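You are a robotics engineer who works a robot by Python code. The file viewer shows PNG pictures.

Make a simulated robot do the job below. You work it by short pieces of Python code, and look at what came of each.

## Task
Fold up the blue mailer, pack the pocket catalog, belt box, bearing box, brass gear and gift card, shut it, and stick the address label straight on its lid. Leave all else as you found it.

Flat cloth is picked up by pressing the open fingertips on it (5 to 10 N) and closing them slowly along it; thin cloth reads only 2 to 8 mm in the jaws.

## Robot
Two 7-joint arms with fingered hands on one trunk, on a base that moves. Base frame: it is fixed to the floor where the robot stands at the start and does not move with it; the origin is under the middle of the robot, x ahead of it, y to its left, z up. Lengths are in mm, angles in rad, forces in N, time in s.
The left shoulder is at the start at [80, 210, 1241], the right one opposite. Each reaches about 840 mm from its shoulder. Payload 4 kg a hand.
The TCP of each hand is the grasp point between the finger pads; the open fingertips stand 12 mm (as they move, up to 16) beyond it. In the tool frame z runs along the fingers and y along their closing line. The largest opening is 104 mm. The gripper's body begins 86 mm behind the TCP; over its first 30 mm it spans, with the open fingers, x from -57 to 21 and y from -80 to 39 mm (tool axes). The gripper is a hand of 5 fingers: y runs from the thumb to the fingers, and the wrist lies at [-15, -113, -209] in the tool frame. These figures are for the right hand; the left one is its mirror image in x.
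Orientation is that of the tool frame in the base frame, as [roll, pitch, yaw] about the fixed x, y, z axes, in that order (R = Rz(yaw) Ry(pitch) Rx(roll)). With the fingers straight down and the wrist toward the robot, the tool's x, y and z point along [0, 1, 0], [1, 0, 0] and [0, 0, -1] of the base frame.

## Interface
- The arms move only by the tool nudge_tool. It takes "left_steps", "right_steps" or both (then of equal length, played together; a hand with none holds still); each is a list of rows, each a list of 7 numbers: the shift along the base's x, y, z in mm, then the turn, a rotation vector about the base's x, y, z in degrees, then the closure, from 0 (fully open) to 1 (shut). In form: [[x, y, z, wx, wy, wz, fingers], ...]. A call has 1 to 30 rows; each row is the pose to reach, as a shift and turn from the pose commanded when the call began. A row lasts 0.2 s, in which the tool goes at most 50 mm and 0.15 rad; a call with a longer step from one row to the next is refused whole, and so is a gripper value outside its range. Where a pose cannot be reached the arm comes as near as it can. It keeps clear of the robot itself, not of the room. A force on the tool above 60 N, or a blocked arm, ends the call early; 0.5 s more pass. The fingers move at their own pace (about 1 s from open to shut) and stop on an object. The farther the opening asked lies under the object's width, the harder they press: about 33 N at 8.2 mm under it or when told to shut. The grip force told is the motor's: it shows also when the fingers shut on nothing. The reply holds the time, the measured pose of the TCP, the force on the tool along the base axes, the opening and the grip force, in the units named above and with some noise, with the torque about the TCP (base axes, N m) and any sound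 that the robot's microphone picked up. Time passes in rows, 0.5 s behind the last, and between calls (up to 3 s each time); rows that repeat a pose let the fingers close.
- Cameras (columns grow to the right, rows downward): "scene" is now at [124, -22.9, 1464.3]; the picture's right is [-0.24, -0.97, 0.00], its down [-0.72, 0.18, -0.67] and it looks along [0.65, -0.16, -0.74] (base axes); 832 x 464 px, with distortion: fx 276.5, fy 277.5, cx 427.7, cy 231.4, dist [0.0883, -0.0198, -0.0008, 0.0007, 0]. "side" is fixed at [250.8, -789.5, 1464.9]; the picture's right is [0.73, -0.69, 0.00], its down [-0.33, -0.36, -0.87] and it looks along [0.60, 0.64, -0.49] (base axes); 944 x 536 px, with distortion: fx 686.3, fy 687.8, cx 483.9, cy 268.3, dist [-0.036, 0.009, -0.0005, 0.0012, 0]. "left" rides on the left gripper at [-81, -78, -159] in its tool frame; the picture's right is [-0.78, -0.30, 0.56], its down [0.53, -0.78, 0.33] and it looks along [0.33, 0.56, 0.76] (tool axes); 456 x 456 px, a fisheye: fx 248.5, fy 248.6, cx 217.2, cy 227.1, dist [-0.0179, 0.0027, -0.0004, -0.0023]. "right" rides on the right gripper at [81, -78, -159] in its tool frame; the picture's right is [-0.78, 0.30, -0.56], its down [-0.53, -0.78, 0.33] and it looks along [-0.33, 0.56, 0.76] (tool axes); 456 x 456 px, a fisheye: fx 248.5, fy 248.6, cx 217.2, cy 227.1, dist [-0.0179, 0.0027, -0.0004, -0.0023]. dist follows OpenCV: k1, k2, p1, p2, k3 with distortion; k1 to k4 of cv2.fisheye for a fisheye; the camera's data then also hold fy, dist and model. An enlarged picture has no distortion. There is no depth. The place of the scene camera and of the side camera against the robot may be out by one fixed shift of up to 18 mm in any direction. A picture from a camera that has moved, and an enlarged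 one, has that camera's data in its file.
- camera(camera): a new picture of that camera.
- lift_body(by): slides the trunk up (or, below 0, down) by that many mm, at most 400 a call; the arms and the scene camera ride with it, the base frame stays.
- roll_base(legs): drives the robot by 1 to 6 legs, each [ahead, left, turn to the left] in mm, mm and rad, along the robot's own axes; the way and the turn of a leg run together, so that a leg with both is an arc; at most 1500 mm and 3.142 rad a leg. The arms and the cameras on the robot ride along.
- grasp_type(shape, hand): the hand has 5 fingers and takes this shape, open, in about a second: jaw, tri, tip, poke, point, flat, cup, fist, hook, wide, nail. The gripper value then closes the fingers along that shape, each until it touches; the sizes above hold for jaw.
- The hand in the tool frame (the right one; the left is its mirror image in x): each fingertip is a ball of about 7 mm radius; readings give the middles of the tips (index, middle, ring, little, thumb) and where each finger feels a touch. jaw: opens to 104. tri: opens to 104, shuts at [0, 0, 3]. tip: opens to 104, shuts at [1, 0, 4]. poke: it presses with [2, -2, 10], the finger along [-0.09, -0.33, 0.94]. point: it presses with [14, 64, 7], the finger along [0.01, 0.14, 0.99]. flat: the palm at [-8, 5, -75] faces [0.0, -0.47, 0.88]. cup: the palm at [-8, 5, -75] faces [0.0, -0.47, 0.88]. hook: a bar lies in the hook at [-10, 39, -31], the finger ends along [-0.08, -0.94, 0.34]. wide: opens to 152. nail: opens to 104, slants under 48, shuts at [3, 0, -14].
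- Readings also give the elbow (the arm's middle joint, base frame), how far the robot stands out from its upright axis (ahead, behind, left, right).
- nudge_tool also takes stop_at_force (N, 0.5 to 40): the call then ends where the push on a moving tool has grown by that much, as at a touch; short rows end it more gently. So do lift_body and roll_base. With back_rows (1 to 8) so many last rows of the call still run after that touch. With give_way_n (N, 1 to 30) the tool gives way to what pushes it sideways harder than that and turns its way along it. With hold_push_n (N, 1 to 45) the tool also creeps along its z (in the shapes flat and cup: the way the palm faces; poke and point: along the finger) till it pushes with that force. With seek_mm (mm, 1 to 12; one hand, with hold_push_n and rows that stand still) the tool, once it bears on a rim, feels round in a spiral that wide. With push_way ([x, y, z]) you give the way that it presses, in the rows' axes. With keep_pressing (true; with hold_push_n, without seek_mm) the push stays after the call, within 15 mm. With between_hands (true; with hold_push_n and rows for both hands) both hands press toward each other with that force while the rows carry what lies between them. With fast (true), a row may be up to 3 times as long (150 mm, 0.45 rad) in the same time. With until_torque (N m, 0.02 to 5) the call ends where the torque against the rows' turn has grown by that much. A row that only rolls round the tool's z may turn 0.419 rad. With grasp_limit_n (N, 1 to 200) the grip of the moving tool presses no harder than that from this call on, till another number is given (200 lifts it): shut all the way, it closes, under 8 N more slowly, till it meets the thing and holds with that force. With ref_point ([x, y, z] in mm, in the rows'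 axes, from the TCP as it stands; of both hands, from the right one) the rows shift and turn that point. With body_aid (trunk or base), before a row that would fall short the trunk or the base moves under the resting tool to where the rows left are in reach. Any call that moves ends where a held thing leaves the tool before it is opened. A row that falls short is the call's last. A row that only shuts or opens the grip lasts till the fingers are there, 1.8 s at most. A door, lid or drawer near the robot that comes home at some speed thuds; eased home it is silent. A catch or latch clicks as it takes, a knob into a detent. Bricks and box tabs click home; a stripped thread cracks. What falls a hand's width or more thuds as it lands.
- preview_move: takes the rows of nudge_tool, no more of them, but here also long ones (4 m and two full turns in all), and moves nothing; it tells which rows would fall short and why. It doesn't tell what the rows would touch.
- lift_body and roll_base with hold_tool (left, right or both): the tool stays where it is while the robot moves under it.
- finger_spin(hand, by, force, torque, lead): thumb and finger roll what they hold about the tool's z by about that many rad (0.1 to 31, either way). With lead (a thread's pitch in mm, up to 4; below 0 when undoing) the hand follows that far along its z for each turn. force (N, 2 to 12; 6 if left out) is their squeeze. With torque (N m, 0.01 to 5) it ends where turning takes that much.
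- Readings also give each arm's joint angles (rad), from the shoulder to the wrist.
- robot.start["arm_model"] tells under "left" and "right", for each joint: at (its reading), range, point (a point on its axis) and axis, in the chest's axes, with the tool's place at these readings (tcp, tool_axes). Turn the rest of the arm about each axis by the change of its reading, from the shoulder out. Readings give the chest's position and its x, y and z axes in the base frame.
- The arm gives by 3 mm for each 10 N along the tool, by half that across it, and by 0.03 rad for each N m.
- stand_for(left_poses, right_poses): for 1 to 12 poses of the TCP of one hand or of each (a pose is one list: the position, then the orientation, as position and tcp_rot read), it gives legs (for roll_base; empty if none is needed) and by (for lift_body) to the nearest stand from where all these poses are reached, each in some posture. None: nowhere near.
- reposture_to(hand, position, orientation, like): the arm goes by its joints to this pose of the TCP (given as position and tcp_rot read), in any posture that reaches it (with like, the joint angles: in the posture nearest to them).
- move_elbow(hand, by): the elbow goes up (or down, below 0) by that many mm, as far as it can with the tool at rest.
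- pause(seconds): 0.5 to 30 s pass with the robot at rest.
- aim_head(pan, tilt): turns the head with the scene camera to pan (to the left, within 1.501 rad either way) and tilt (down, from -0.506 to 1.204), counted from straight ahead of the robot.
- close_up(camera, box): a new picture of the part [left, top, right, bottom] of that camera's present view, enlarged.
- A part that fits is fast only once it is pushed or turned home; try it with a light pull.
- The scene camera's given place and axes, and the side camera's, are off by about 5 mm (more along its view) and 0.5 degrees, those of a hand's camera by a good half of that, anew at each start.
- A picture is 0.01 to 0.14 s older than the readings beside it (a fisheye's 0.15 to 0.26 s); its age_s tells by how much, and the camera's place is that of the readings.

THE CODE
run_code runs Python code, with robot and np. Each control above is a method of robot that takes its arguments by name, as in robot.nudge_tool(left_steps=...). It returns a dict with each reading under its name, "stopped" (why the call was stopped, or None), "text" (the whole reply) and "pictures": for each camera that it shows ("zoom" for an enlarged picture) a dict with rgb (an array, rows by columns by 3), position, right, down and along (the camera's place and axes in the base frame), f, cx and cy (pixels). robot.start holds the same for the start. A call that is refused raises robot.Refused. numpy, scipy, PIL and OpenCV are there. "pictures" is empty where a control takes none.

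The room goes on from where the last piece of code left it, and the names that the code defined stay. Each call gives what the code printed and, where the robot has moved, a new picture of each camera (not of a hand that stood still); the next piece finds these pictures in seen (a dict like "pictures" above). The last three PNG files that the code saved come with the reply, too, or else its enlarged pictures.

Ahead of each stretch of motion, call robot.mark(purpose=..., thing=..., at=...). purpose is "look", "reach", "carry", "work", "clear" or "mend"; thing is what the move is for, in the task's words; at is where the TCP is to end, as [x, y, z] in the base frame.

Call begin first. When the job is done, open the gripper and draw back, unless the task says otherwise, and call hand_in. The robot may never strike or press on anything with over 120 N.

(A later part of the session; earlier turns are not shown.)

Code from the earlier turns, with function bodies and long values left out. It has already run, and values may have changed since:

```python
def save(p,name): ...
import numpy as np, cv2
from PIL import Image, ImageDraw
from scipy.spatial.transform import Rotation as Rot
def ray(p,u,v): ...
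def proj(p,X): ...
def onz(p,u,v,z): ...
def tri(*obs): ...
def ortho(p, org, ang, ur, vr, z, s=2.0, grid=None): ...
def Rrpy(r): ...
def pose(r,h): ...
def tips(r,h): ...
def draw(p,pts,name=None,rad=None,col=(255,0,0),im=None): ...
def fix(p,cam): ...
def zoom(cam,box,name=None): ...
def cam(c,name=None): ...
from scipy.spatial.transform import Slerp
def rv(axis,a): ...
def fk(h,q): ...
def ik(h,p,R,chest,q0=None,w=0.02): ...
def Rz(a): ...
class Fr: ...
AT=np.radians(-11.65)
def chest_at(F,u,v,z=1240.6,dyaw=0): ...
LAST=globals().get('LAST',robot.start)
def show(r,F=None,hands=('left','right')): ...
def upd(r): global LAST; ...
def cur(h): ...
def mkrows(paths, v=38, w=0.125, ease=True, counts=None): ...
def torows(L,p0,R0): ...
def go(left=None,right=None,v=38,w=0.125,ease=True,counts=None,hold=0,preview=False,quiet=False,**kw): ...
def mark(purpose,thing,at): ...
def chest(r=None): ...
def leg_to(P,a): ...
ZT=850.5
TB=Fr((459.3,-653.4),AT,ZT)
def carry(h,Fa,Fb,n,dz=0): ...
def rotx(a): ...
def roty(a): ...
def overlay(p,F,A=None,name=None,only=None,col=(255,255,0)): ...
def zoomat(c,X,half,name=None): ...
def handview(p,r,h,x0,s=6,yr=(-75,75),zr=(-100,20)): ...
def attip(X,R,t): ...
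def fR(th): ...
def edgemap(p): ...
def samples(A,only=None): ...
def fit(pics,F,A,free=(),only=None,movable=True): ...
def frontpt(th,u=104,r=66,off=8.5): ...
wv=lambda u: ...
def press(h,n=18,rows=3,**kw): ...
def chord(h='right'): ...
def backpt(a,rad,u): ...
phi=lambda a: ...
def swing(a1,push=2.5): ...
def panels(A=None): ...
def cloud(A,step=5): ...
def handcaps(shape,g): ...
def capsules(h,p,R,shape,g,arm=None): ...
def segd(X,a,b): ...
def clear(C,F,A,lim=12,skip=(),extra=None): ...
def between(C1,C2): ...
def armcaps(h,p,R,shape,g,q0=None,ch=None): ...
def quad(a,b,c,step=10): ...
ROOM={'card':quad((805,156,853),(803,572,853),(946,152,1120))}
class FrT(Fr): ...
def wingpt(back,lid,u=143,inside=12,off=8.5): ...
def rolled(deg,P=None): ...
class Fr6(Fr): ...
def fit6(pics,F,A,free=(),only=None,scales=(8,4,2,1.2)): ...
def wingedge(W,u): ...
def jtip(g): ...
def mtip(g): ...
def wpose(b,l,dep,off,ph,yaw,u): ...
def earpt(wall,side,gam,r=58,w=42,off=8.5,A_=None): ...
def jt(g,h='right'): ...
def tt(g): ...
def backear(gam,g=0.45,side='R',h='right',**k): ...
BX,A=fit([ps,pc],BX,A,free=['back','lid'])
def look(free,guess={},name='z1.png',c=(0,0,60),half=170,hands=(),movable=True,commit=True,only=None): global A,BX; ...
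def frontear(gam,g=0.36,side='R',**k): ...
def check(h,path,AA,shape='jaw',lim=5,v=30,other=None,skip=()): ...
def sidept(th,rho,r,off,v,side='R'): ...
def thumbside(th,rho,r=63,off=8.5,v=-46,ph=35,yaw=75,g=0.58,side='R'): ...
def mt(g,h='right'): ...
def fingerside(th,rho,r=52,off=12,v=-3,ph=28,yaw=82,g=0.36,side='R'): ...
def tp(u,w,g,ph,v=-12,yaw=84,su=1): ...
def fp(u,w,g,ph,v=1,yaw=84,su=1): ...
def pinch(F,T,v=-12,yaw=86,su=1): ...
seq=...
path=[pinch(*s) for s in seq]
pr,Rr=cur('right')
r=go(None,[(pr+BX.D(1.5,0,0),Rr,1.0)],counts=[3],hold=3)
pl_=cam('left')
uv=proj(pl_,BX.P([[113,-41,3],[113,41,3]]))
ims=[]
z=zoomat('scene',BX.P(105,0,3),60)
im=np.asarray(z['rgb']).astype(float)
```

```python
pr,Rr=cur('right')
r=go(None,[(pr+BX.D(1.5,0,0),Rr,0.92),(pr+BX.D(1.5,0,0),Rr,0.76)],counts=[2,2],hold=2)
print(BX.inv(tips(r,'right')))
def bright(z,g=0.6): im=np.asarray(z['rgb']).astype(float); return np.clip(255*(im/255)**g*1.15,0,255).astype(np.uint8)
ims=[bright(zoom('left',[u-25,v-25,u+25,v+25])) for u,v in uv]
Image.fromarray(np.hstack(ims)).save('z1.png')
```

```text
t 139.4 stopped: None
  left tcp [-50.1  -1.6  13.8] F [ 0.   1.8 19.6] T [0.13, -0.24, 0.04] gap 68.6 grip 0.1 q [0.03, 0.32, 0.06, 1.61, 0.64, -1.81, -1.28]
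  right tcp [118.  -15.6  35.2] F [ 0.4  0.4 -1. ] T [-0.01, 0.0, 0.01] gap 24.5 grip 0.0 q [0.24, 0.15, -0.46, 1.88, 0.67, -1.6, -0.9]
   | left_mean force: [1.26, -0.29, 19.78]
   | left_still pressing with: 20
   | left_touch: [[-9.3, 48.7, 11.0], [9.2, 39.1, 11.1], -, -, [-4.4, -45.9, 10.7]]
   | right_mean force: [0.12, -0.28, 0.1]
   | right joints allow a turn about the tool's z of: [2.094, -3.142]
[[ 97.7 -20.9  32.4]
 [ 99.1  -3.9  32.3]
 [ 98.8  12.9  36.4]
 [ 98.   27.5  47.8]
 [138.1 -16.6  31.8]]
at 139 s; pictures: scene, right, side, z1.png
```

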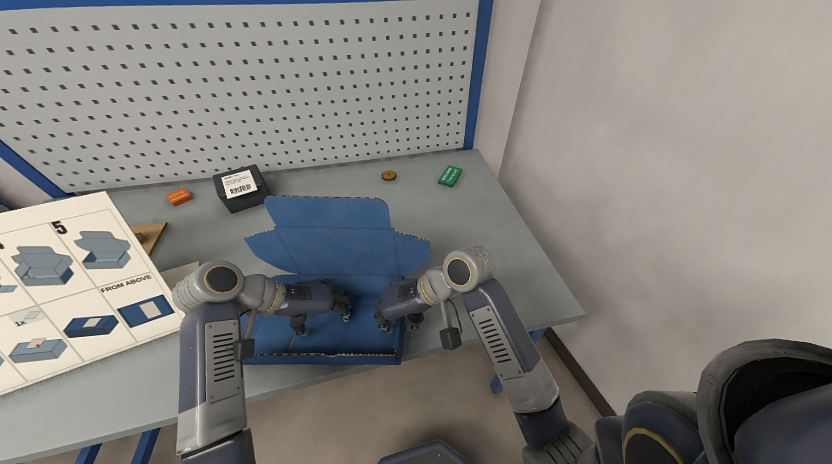

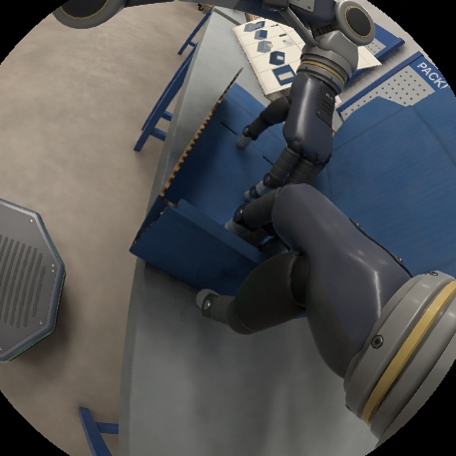

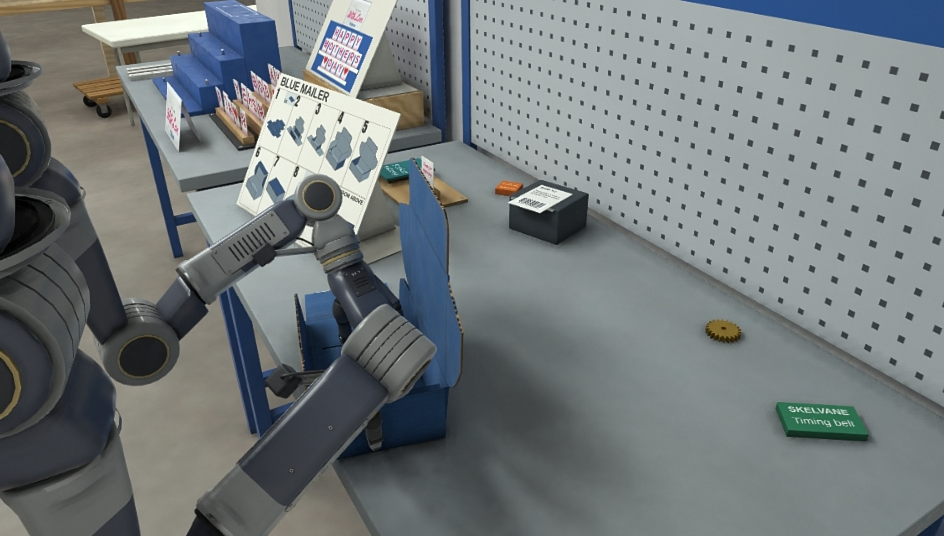

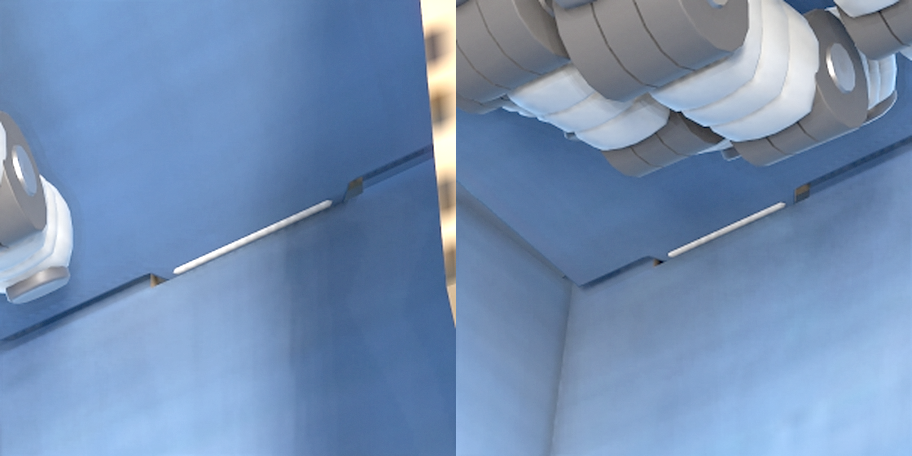

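```python
A.update({'sideR':90.5,'rollR':178,'frontR':90,'backR':90,'back':84.5,'front':85})
print(TB.inv(BX.o),np.degrees(BX.a-AT))
B2=Fr(TB.P(-400,86,0),AT+np.radians(14),ZT)
pl,Rl=cur('left'); pr,Rr=cur('right')
Lp=[(pl+[0,0,45],Rl,0.3),(pl+BX.D(-15,0,108),BX.R(-55),0.35),(TB.P(-700,55,135),TB.R(-15,-3,-12),0.45)]
Rp=[(pr,Rr,0.85),(pr,Rr,1.0),(pr,Rr,1.0)]
check('left',Lp,A,lim=4,skip=('/base','table'))
mv=carry('right',BX,B2,4)[1:]
q=None
for (p,R) in mv:
    q,e,ea,P=ik('right',p,R,chest(),LAST['right_joint angles'] if q is None else q); print(np.round(q,2).tolist(),round(e,1))
CLw,_=armcaps('left',Lp[-1][0],Lp[-1][1],'jaw',0.45)
for s in np.linspace(0,1,6):
    F=Fr(BX.o+(B2.o-BX.o)*s,BX.a+(B2.a-BX.a)*s,ZT); print(clear(CLw,F,A,20,extra=ROOM))
print(TB.inv(B2.P([[-283,-72,0],[-270,-46,0],[-120,-77,0],[-45,-2,0]])))
```

```text
[-537.6   83.9    0. ] -14.792227891300076
end q [1.52, 0.98, -1.45, 2.11, 1.15, -1.33, 0.27]
[0.68, 0.3, -0.84, 1.79, 0.88, -1.65, -1.02] 0.0
[0.95, 0.6, -1.22, 1.67, 1.22, -1.53, -1.08] 0.0
[0.99, 0.85, -1.38, 1.53, 1.5, -1.45, -1.25] 0.0
[0.96, 1.03, -1.48, 1.37, 1.72, -1.44, -1.46] 0.0
{}
{}
{}
{}
{}
{}
[[-657.2  -52.3    0. ]
 [-650.9  -24.     0. ]
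 [-497.8  -17.7    0. ]
 [-443.2   73.2    0. ]]
at 139 s; pictures: none, as the robot has not moved
```

```python
mark('carry','blue mailer',mv[-1][0])
r=go(Lp,Rp,v=36,quiet=True); show(r)
if not r['stopped']:
    mv=carry('right',BX,B2,4,1.5)[1:]
    r=go(None,mv,v=22,w=0.08,hold=1)
    BX=B2
    look(['back'],c=(-30,20,70),half=220); print(TB.inv(BX.o),np.degrees(BX.a-AT))
```

```text
t 142.7 stopped: None
  left tcp [-151.1  -68.9  124. ] F [-0.4 -0.8 -0.7] T [-0.01, -0.0, 0.02] gap 58.3 grip 0.1 q [0.3, 0.31, 0.17, 2.1, 0.53, -2.01, -0.35]
  right tcp [116.8 -13.6  33.4] F [-0.4  0.2  1.1] T [-0.05, 0.04, 0.05] gap 0.8 grip 32.5 q [0.24, 0.15, -0.46, 1.88, 0.67, -1.61, -0.9]
   | right_touch: [[6.6, 3.8, 3.8], [-10.8, 2.5, 2.8], [-27.2, 2.1, 0.0], [-42.5, 1.1, -13.2], [1.5, -4.8, 2.7]]
   | left joints allow a turn about the tool's z of: [3.316, -0.524]
   | right joints allow a turn about the tool's z of: [2.094, -3.142]
t 145.0 stopped: None
  left tcp [-150.7  -68.8  124. ] F [0.4 0.4 0.6] T [0.02, -0.0, 0.03] gap 58.3 grip 0.0 q [0.3, 0.3, 0.17, 2.1, 0.53, -2.01, -0.35]
  right tcp [243.8  79.3  36. ] F [ 0.6 -0.  -1.3] T [-0.04, 0.02, -0.04] gap 0.5 grip 33.1 q [0.52, 0.56, -0.44, 1.38, 1.0, -2.0, -1.57]
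   | right_touch: [[7.7, 5.6, 3.9], [-10.2, 3.1, 2.4], [-25.8, 1.3, -1.4], -, [1.2, -5.2, 3.6]]
   | right joints allow a turn about the tool's z of: [2.967, -1.92]
shift [ 3.9 18.6] turn -9.39 {'back': np.float64(84.4)} inliers 0.53
[-400.7  105.     0. ] 4.60849965909724
at 145 s; pictures: scene, right, left, side, z1.png
```

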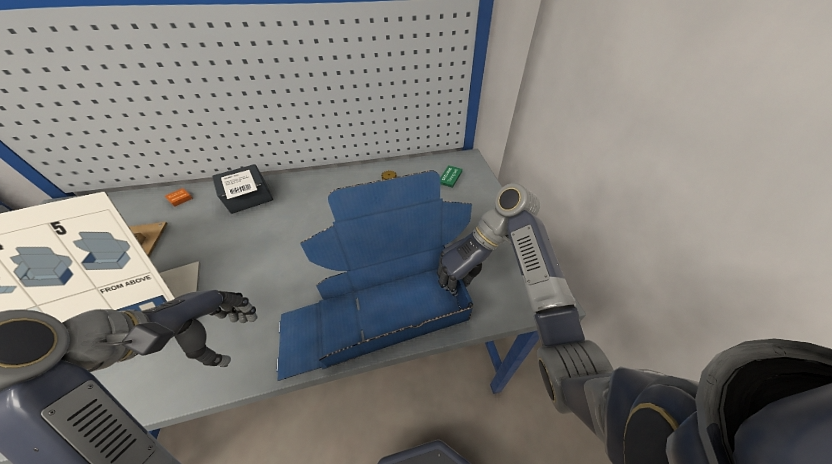

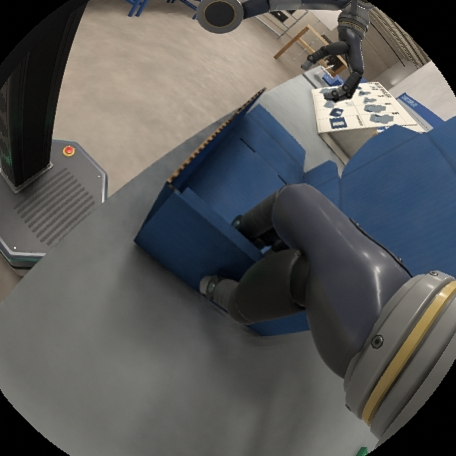

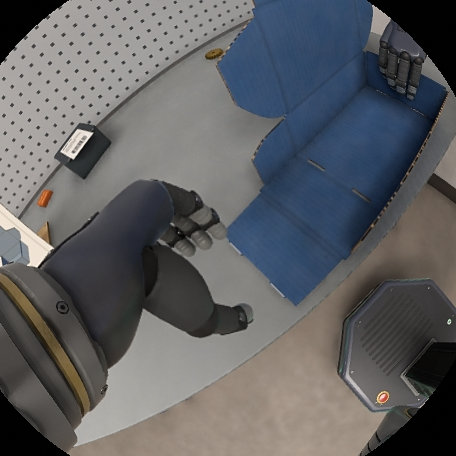

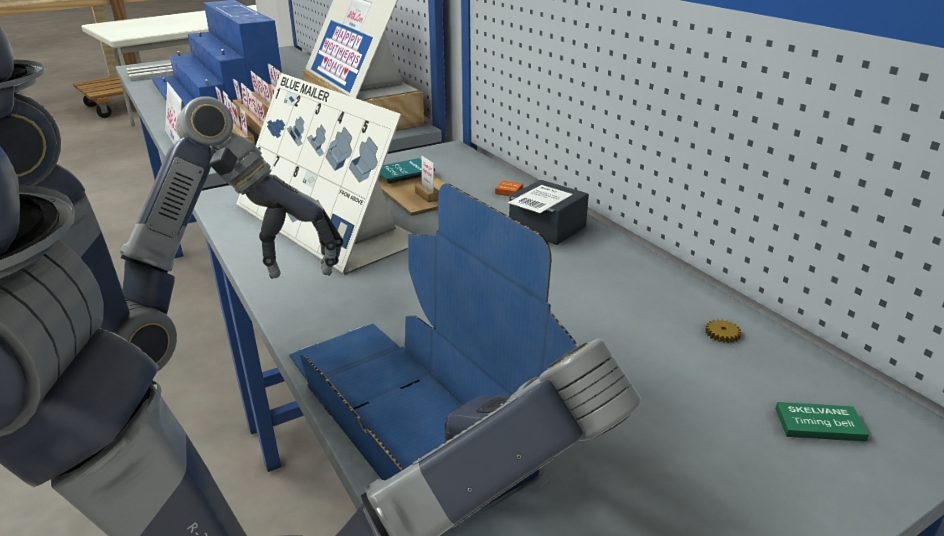

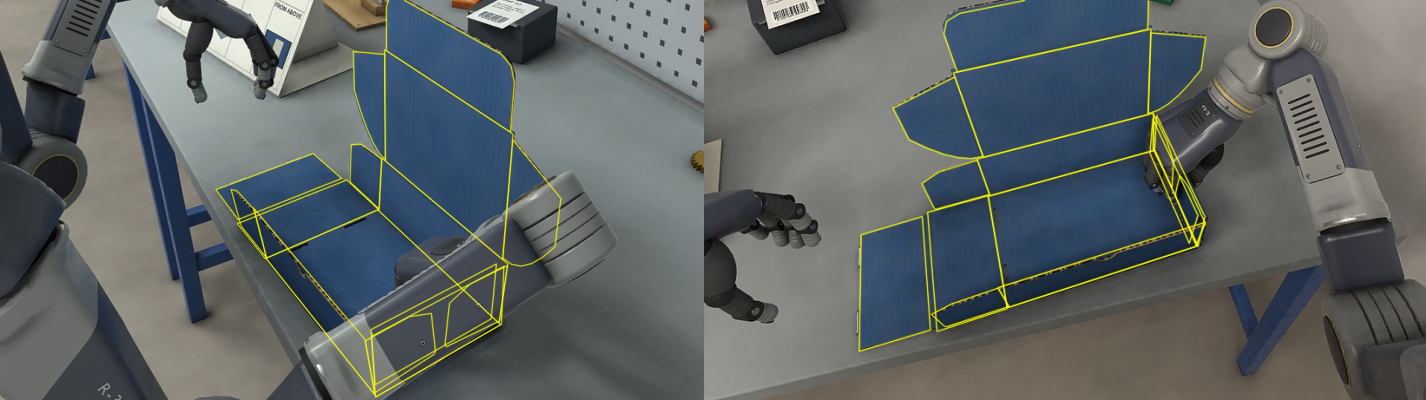

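```python
def bearL(gam,**k): return backear(gam,side='L',h='left',**k)
p0,R0,g0=bearL(0,off=17)
app=[(p0+BX.D(-55,-5,45),BX.R(-10,-3,-25),g0),(p0+BX.D(-18,0,8),R0,g0),(p0,R0,g0)]
CR,_=armcaps('right',*cur('right'),'jaw',1.0)
check('left',app,A,lim=5,other=CR)
piv=BX.P(117,-14,0); B1_=BX
def turned(deg): Rw=Rz(np.radians(deg)); return Fr(piv+Rw@(B1_.o-piv),B1_.a+np.radians(deg),ZT)
pull=[]
for d in(0,3.3,6.6,9.8):
    BX=turned(d); pull.append(bearL(0,off=8.5-4*min(1,d/3)))
Bt=BX; BX=B1_
mark('reach','blue mailer back left ear',p0)
r=go(app,None,v=30,quiet=True); print(r['stopped'],BX.inv(tips(r,'left'))[0])
mark('carry','blue mailer',pull[-1][0])
r=go(pull,None,v=14)
BX=Bt; look(['back'],c=(-30,20,70),half=220); print(TB.inv(BX.o),np.degrees(BX.a-AT),TB.inv(BX.P([[-283,-72,0],[-270,-46,0]])))
```

```text
end q [1.07, 0.57, -1.26, 1.67, 0.91, -1.16, 0.32]
None [-174.5   97.6   43.5]
t 148.8 stopped: None
  left tcp [-199.    -0.6   43.7] F [-0.9  1.   0.2] T [-0.01, -0.0, 0.03] gap 57.9 grip 0.1 q [0.05, -0.01, 0.12, 1.99, 0.49, -1.41, 0.13]
  right tcp [118.  -16.   36.2] F [-0.3 -0.9  0.5] T [0.1, -0.09, 0.22] gap 0.9 grip 32.8 q [0.52, 0.56, -0.44, 1.38, 0.99, -2.0, -1.57]
   | left_touch: [[-8.1, 30.1, 4.9], -, -, -, -]
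   | right_touch: [[5.2, 4.5, 4.3], [-10.7, 3.5, 2.2], [-26.4, 3.1, 1.5], [-42.1, 3.6, -11.2], [-1.3, -5.6, 3.1]]
   | left joints allow a turn about the tool's z of: [3.491, -1.047]
shift [0.6 3.4] turn -2.97 {'back': np.float64(83.0)} inliers 0.48
[-400.    88.4    0. ] 11.433864220935344 [[-663.2  -38.3    0. ]
 [-655.6  -10.2    0. ]]
at 149 s; pictures: scene, left, side, z1.png
```

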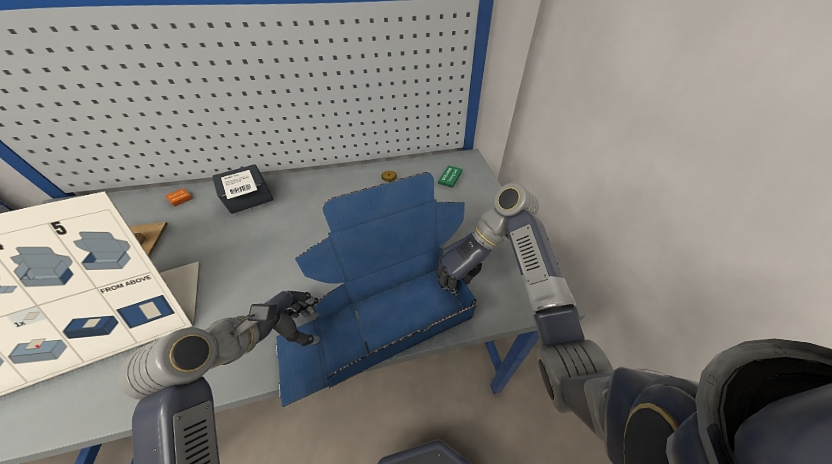

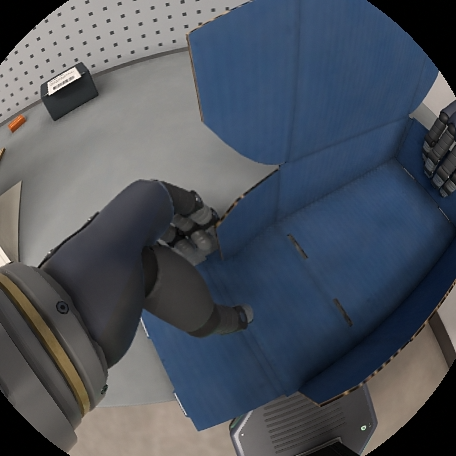

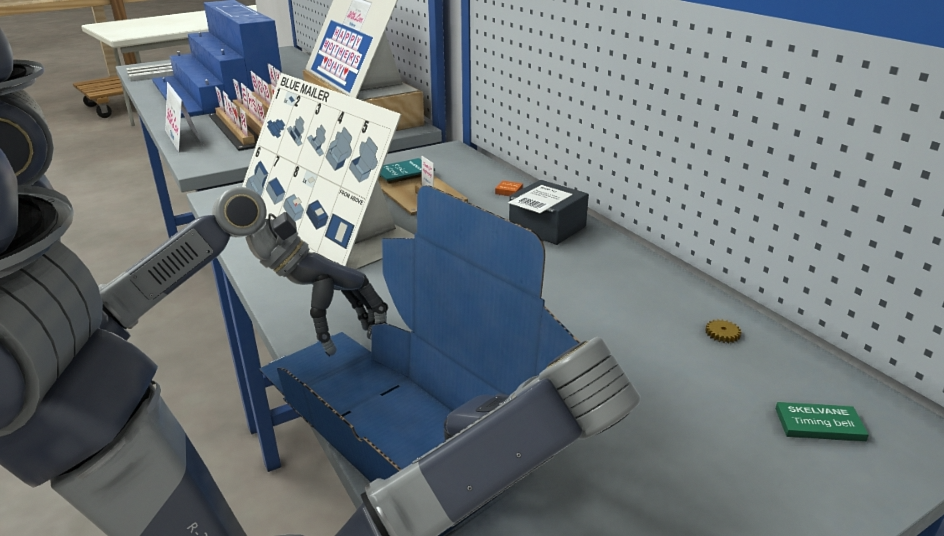

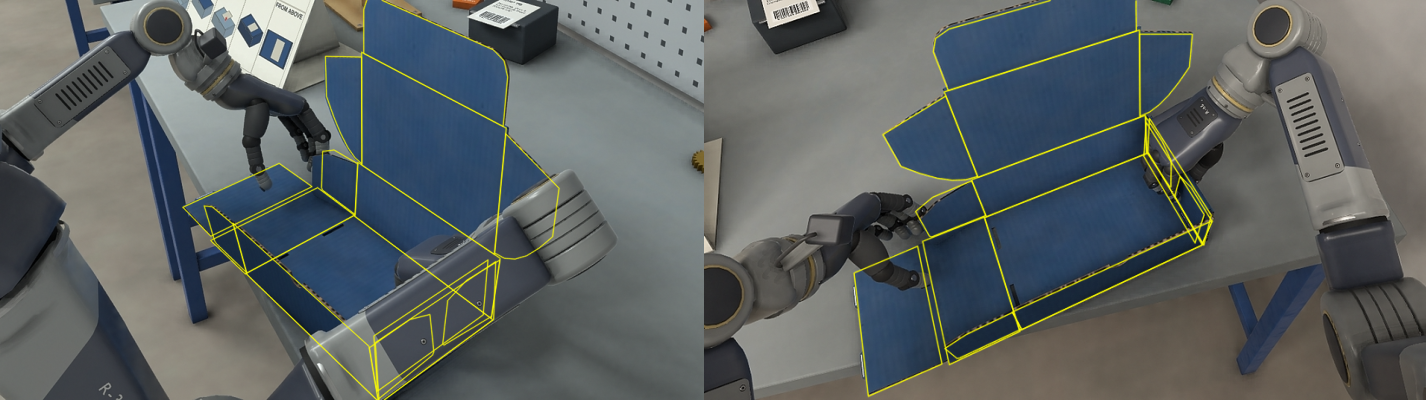

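```python
pl,Rl=cur('left'); pr,Rr=cur('right')
Bt=Fr(TB.P(-399,81,0),AT+np.radians(13.5),ZT)
Rp=[(pr,Rr,0.62),(pr+[0,0,35],Rr,0.55),(Bt.P(112,-12,106),Bt.R(80),0.5),(Bt.P(60,-4,106),Bt.R(66),0.4),(Bt.P(42,-2,80),Bt.R(62),0.35),(Bt.P(42,-2,30),Bt.R(62),0.32)]
Lp=[(pl+BX.D(0,-2,0),Rl)]+[(pl+BX.D(0,-6,0),Rl)]*5
mark('reach','blue mailer floor panel',Bt.P(42,-2,14))
r=go(Lp,Rp,v=30,counts=[2.5,0,0,0,0,0],quiet=True); print(r['stopped'])
BX=Bt; look(['back','backL'],c=(-30,20,70),half=220); print(TB.inv(BX.o),np.degrees(BX.a-AT),TB.inv(BX.P([[-283,-72,0],[-270,-46,0]])))
print(BX.inv(tips(r,'right')),clear(armcaps('right',*cur('right'),'jaw',0.32)[0],BX,A,15))
```

```text
None
shift [3.2 3.5] turn 1.52 {'back': np.float64(84.4), 'backL': np.float64(6.3)} inliers 0.57
[-396.7   85.1    0. ] 15.020167898473455 [[-651.4  -57.8    0. ]
 [-645.6  -29.3    0. ]]
[[ -1.1  11.5  26.7]
 [  7.5  25.3  26.1]
 [ 16.1  39.7  30.2]
 [ 20.5  53.2  43.3]
 [ 75.8 -26.9  27.4]] {'little/back': 15}
at 153 s; pictures: scene, right, left, side, z1.png
```

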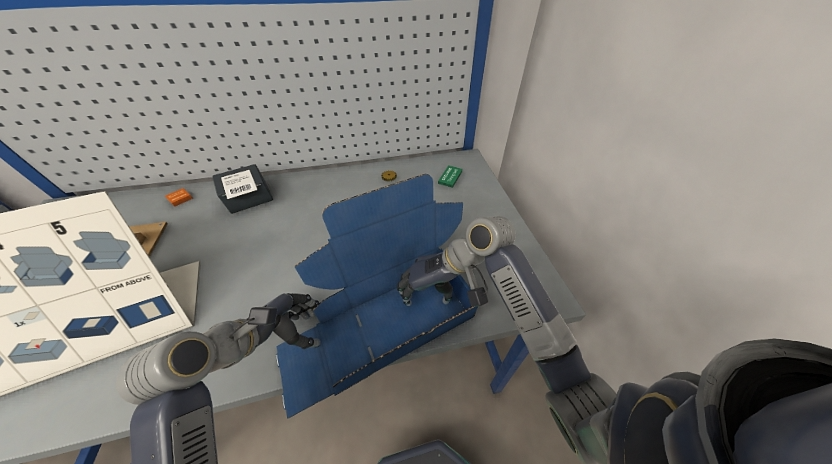

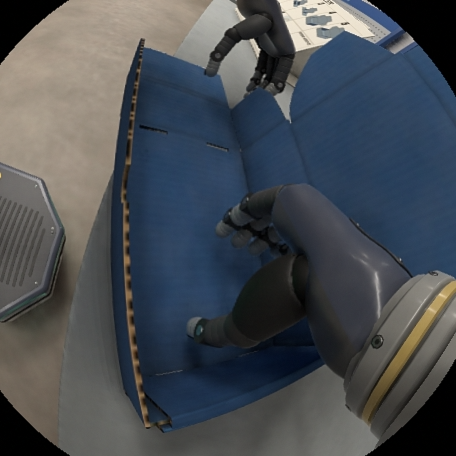

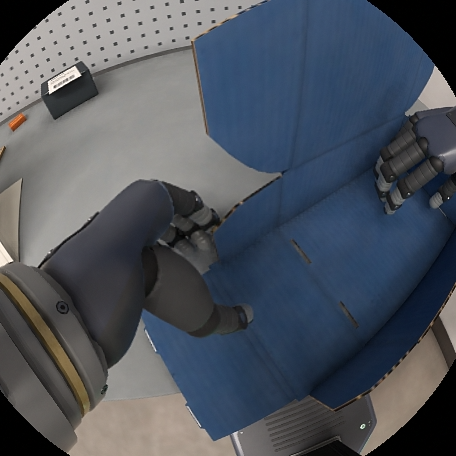

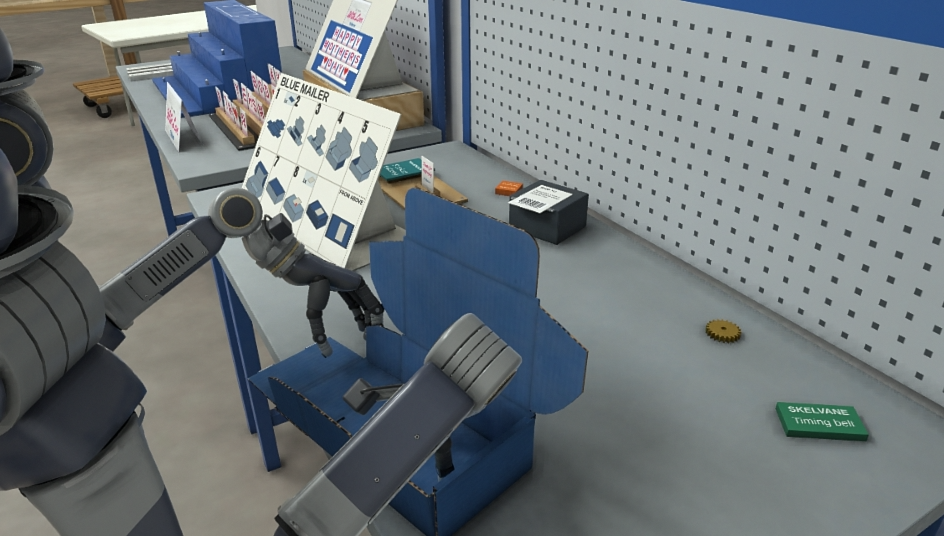

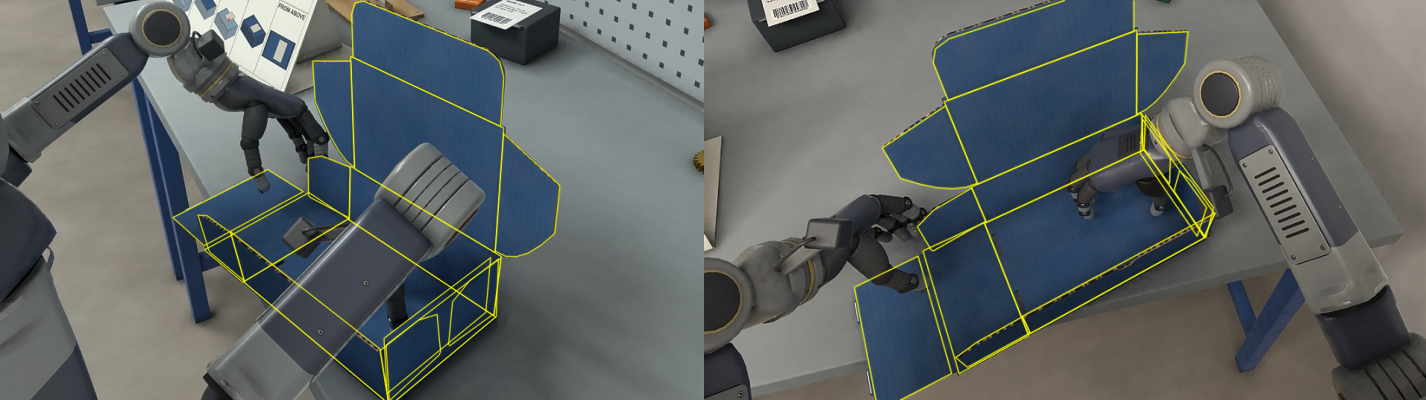

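```python
RH=(BX.P(50,-2,18),BX.R(63),0.33)
CR,_=armcaps('right',RH[0]-[0,0,4],RH[1],'jaw',0.33); print({k:v for k,v in clear(CR,BX,A,15).items() if 'table' not in k and '/base' not in k})
r=go(None,[RH],v=14,quiet=True); r=press('right',20,rows=4); show(r,hands=['right'])
CR,_=armcaps('right',*cur('right'),'jaw',0.33)
path=[bearL(g) for g in(10,25,40,55,72,90,105,118,130)]
mark('work','blue mailer back left ear',path[-1][0])
r=go(path,None,v=17,hold=1,quiet=True); show(r,hands=['left'])
r=go([bearL(g) for g in(112,95,80)],None,v=20,quiet=True); print(r['stopped'])
A['backL']=89
look(['back','front'],c=(-80,0,50),half=130);
def fearL(gam,**k): return frontear(gam,side='L',**k)
pl,Rl=cur('left'); p0,R0,g0=fearL(0,off=18)
Rm=Slerp([0,1],Rot.from_matrix([Rl,R0]))
app=[(attip(BX.P(-200,-45,52),Rm(0.4).as_matrix(),tt(0.42)),Rm(0.4).as_matrix(),0.42),(attip(BX.P(-214,-92,52),Rm(0.85).as_matrix(),tt(0.38)),Rm(0.85).as_matrix(),0.38),(attip(BX.P(-198,-108,48),R0,tt(g0)),R0,g0),(p0,R0,g0)]
check('left',app,A,other=CR)
p,R,g=fearL(130); print(between(armcaps('left',p,R,'jaw',g)[0],CR))
```

```text
{'thumbtip/innerR': 15, 'thumb/innerR': 12, 'thumbbase/innerR': 14, 'littletip/back': 14, 'little/back': 12}
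t 155.5 stopped: None
  right tcp [49.  -1.4 13.9] F [ 0.4  0.7 21.6] T [-0.15, -0.21, 0.0] gap 71.6 grip 0.1 q [0.68, 0.4, -0.81, 1.63, 0.89, -1.6, -1.06]
   | left_mean force: [0.16, 0.12, -0.21]
   | right_mean force: [-0.02, -0.15, 15.13]
   | right_still pressing with: 20
   | right_touch: [[11.1, 45.5, 12.1], [-7.8, 40.9, 12.5], -, -, [3.9, -49.1, 10.1]]
   | right joints allow a turn about the tool's z of: [2.443, -2.618]
t 158.9 stopped: None
  left tcp [-91.   -4.3  52.1] F [-0.9 -1.6  1. ] T [0.02, -0.02, 0.0] gap 57.7 grip 0.1 q [-0.18, -0.12, -0.38, 2.09, -0.27, -1.26, 1.12]
   | left_touch: [[-9.9, 41.4, 8.2], -, -, -, -]
   | right_still pressing with: 20
   | right_touch: [-, [-8.1, 41.7, 12.2], -, -, [4.2, -48.1, 11.0]]
   | left joints allow a turn about the tool's z of: [4.887, -0.873]
None
shift [ 2.3 -0.6] turn 0.15 {'back': np.float64(84.8), 'front': np.float64(85.3)} inliers 0.32
end q [-0.06, -0.83, -0.03, 2.22, 1.34, -0.55, -1.49]
(27, 'middletip', 'palm')
at 160 s; pictures: scene, right, left, side, z1.png
```

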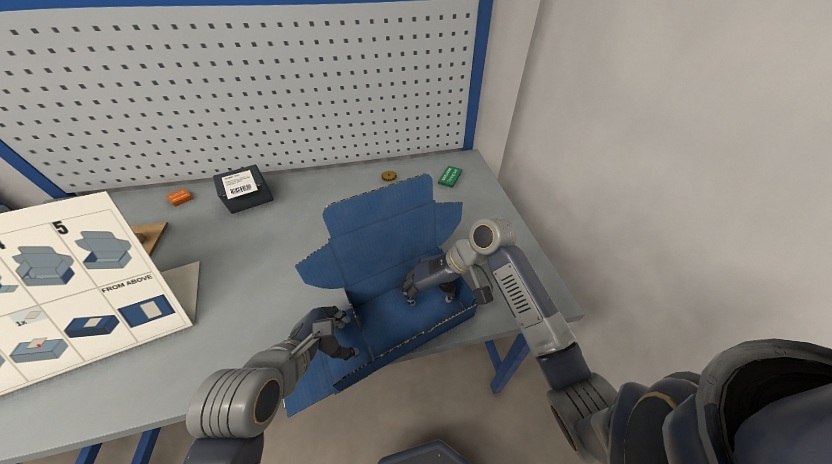

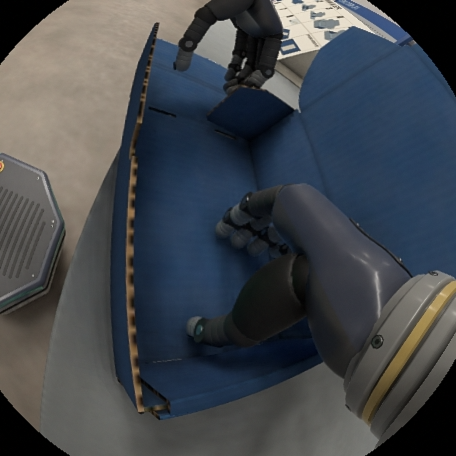

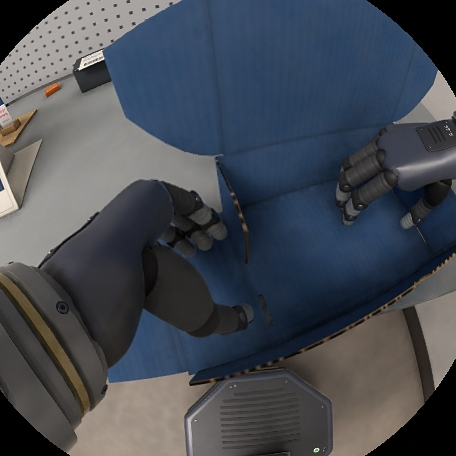

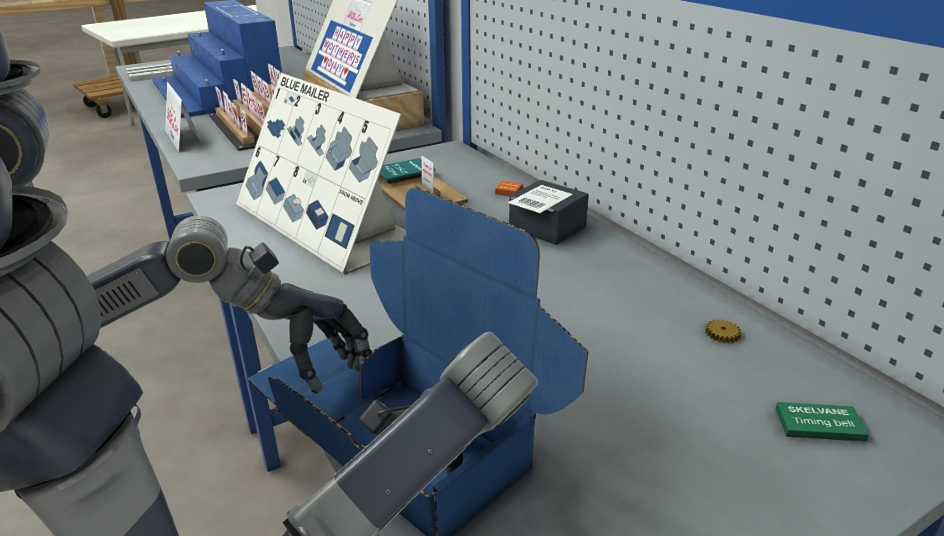

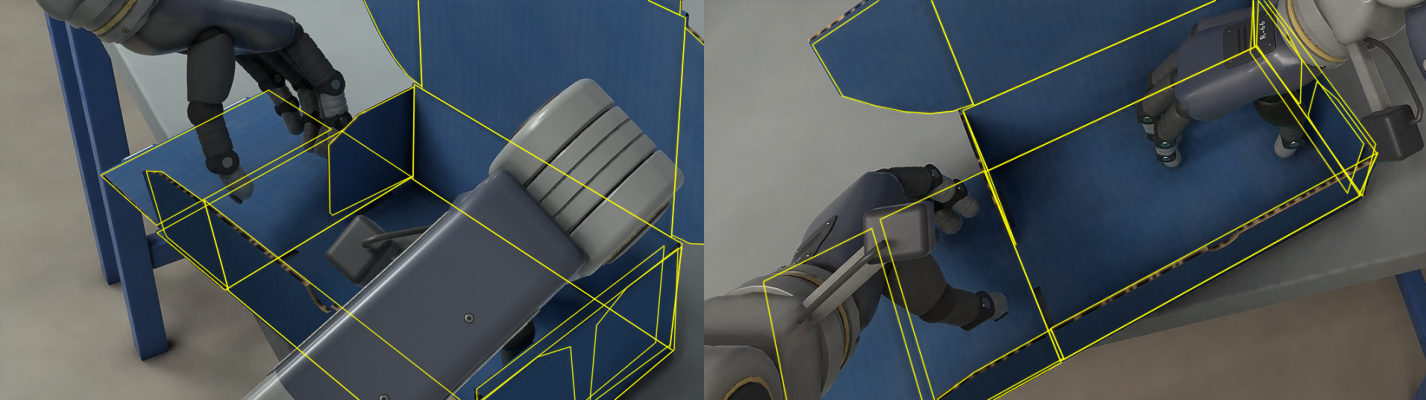

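```python
sweep=[fearL(g) for g in(0,15,30,45,60,75,90,105,118,132)]
mark('reach','blue mailer front left ear',p0)
r=go(app,None,v=30,quiet=True); print(BX.inv(tips(r,'left'))[4],earpt('front','L',0,w=46,off=18),r['stopped'])
mark('work','blue mailer front left ear',sweep[-1][0])
r=go(sweep,None,v=17,hold=1,quiet=True); show(r,hands=['left']); print(BX.inv(tips(r,'left'))[4],earpt('front','L',132,w=46))
def tsL(*a,**k): return thumbside(*a,side='L',**k)
def fsL(*a,**k): return fingerside(*a,side='L',**k)
app=[fearL(112),fearL(92),(attip(BX.P(-215,-35,50),BX.R(-72,38),tt(0.45)),BX.R(-72,38),0.45),tsL(0,0,r=100,off=-15,ph=40),tsL(0,0,r=94,off=16,ph=40)]
mark('reach','blue mailer left side',tsL(0,0,r=63,off=19,ph=40)[0])
r=go(app,None,v=[20,20,32,32,16],quiet=True); show(r,hands=['left']); print(BX.inv(tips(r,'left'))[[0,4]],TB.inv(BX.P(sidept(0,0,63,12,-46,'L'))))
A['frontL']=89
look(['back','front'],c=(-130,-10,40),half=130);
```

```text
[-175.   -99.    45.2] [-176.   -99.2   45.9] None
t 166.1 stopped: None
  left tcp [-55.  -27.2  78.5] F [-1.3  0.2 -0.5] T [0.01, 0.02, 0.0] gap 64.7 grip 0.0 q [-1.62, -0.5, 1.08, 1.92, 1.39, -0.61, -0.99]
   | left_touch: [-, -, -, -, [-6.2, -37.9, 6.1]]
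   | right_still pressing with: 20
   | right_touch: [[9.7, 44.5, 10.9], [-7.8, 40.2, 11.0], -, -, [3.9, -46.7, 11.3]]
   | left joints allow a turn about the tool's z of: [0.349, -2.443]
[-85.6 -33.5  51. ] [-85.5 -32.6  51.3]
t 169.0 stopped: None
  left tcp [-279.9  -41.4    6.3] F [-0.4 -0.6 -0.2] T [0.01, -0.0, 0.0] gap 45.0 grip 0.2 q [-0.89, -0.79, 0.9, 1.67, 2.15, -1.1, -1.88]
   | right_still pressing with: 20
   | right_touch: [[10.1, 44.0, 11.4], [-8.1, 40.6, 10.9], -, -, [4.4, -47.0, 11.2]]
   | left joints allow a turn about the tool's z of: [2.443, -1.92]
[[-255.7  -40.9   21.2]
 [-300.3  -46.8  -14.2]] [-642.9  -29.9  -10.5]
shift [-2.3 -1.3] turn -0.75 {'back': np.float64(85.5), 'front': np.float64(86.1)} inliers 0.34
at 169 s; pictures: scene, right, left, side, z1.png
```

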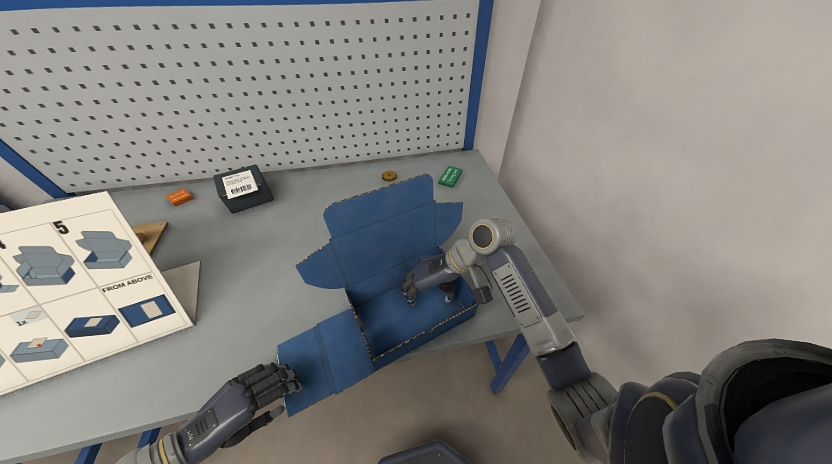

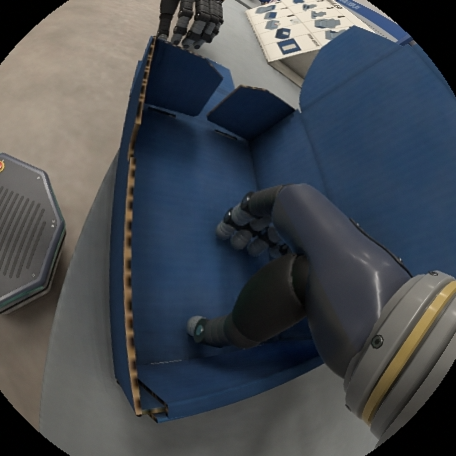

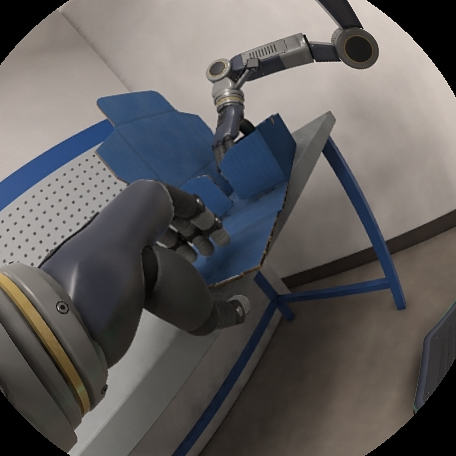

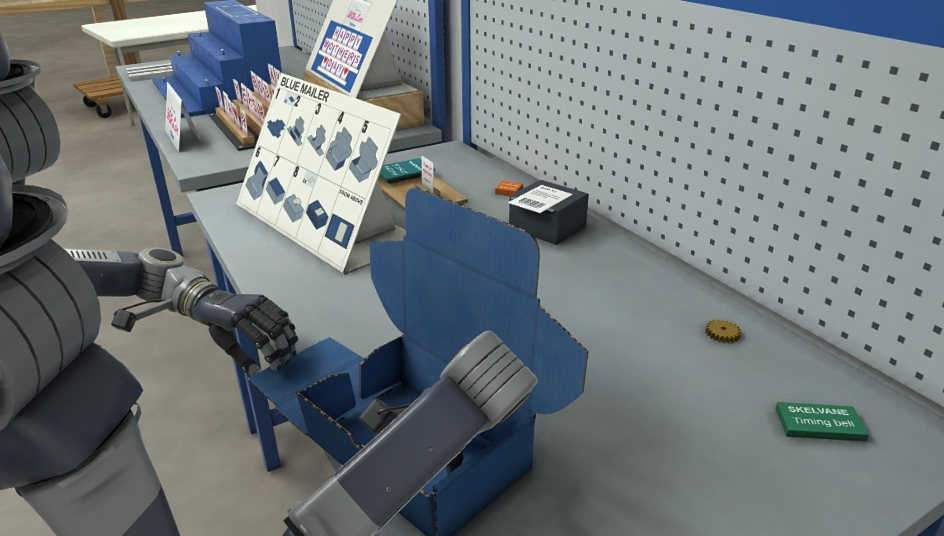

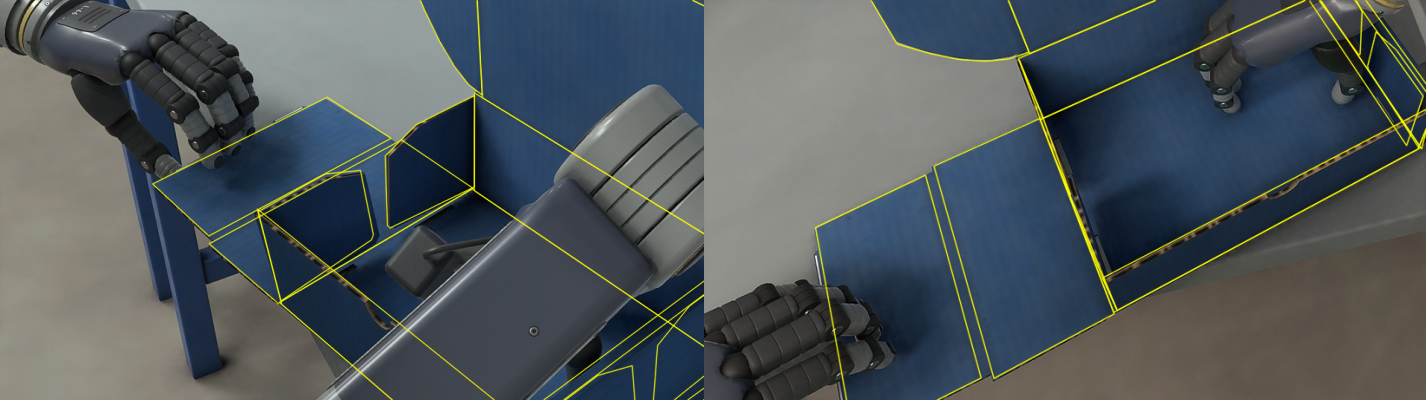

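```python
A['frontL']=92
r=go([tsL(0,0,r=80,off=19,ph=40),tsL(0,0,r=63,off=19,ph=40)],None,v=12,quiet=True); print(r['stopped'],r.get('left_touch'))
lift=[(8,4,62,15,-46,40),(18,9,61,11.5,-42,39),(32,15,60,9,-36,37),(48,16,60,8.5,-28,33),(64,16,60,8.5,-22,28),(78,17,60,8.5,-18,25),(89,18,60,8.5,-15,23),(90,36,60,8.5,-13,19,78,0.58),(90,55,59,9,-12,15,80,0.6),(90,72,57,9.5,-12,12,80,0.64)]
print(between(armcaps('left',*tsL(*lift[-1])[:2],'jaw',0.64)[0],CR))
mark('work','blue mailer left side',tsL(*lift[-1])[0])
r=go([tsL(*s) for s in lift],None,v=20,quiet=True); show(r,hands=['left'])
look(['sideL','rollL'],{'sideL':90,'rollL':72},c=(-100,0,70),half=130,movable=False,commit=False)
if not r['stopped']:
    back=[(86,54,59,9,-12,15,80,0.6),(74,42,60,8.5,-13,20,80,0.58),(60,33,60,8.5,-14,24,80,0.58),(45,25,62,10,-14,26,80,0.58),(40,20,66,12,-14,26,80,0.58)]
    r=go([tsL(*s) for s in back],None,v=26,quiet=True); show(r,hands=['left'])
    F2,A2=look(['sideL','rollL'],{'sideL':46,'rollL':25},name='z2.png',c=(-150,0,70),half=130,movable=False,commit=False)
```

```text
None [None, None, None, None, [-2.2, -29.5, -20.2]]
(27, 'indextip', 'palm')
t 175.4 stopped: None
  left tcp [-38.9  -8.7 123.1] F [-0.3  0.1  2.5] T [-0.02, 0.05, 0.0] gap 32.8 grip 0.0 q [-0.64, 0.32, 0.36, 1.95, 0.52, -1.64, -0.69]
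   | left_touch: [-, -, -, -, [-4.1, -21.9, 10.8]]
   | right_still pressing with: 20
   | right_touch: [[9.8, 43.8, 11.3], [-7.9, 39.7, 11.2], -, -, [3.7, -47.1, 11.3]]
   | left joints allow a turn about the tool's z of: [3.316, -4.363]
shift [-0.  0.] turn 0.0 {'sideL': np.float64(90.6), 'rollL': np.float64(73.2)} inliers 0.21
t 177.4 stopped: None
  left tcp [-204.4   -7.8  122.5] F [-0.1  0.  -0.6] T [-0.01, 0.01, -0.04] gap 43.3 grip 0.0 q [-0.29, 0.05, 0.75, 2.07, 1.14, -1.85, -1.1]
   | right_still pressing with: 20
   | right_touch: [[10.5, 44.3, 10.8], [-7.7, 40.2, 10.8], -, -, [4.3, -46.3, 10.9]]
   | left joints allow a turn about the tool's z of: [0.175, -2.094]
shift [0. 0.] turn -0.0 {'sideL': np.float64(49.9), 'rollL': np.float64(26.6)} inliers 0.32
at 177 s; pictures: scene, left, side, z1.png, z2.png
```

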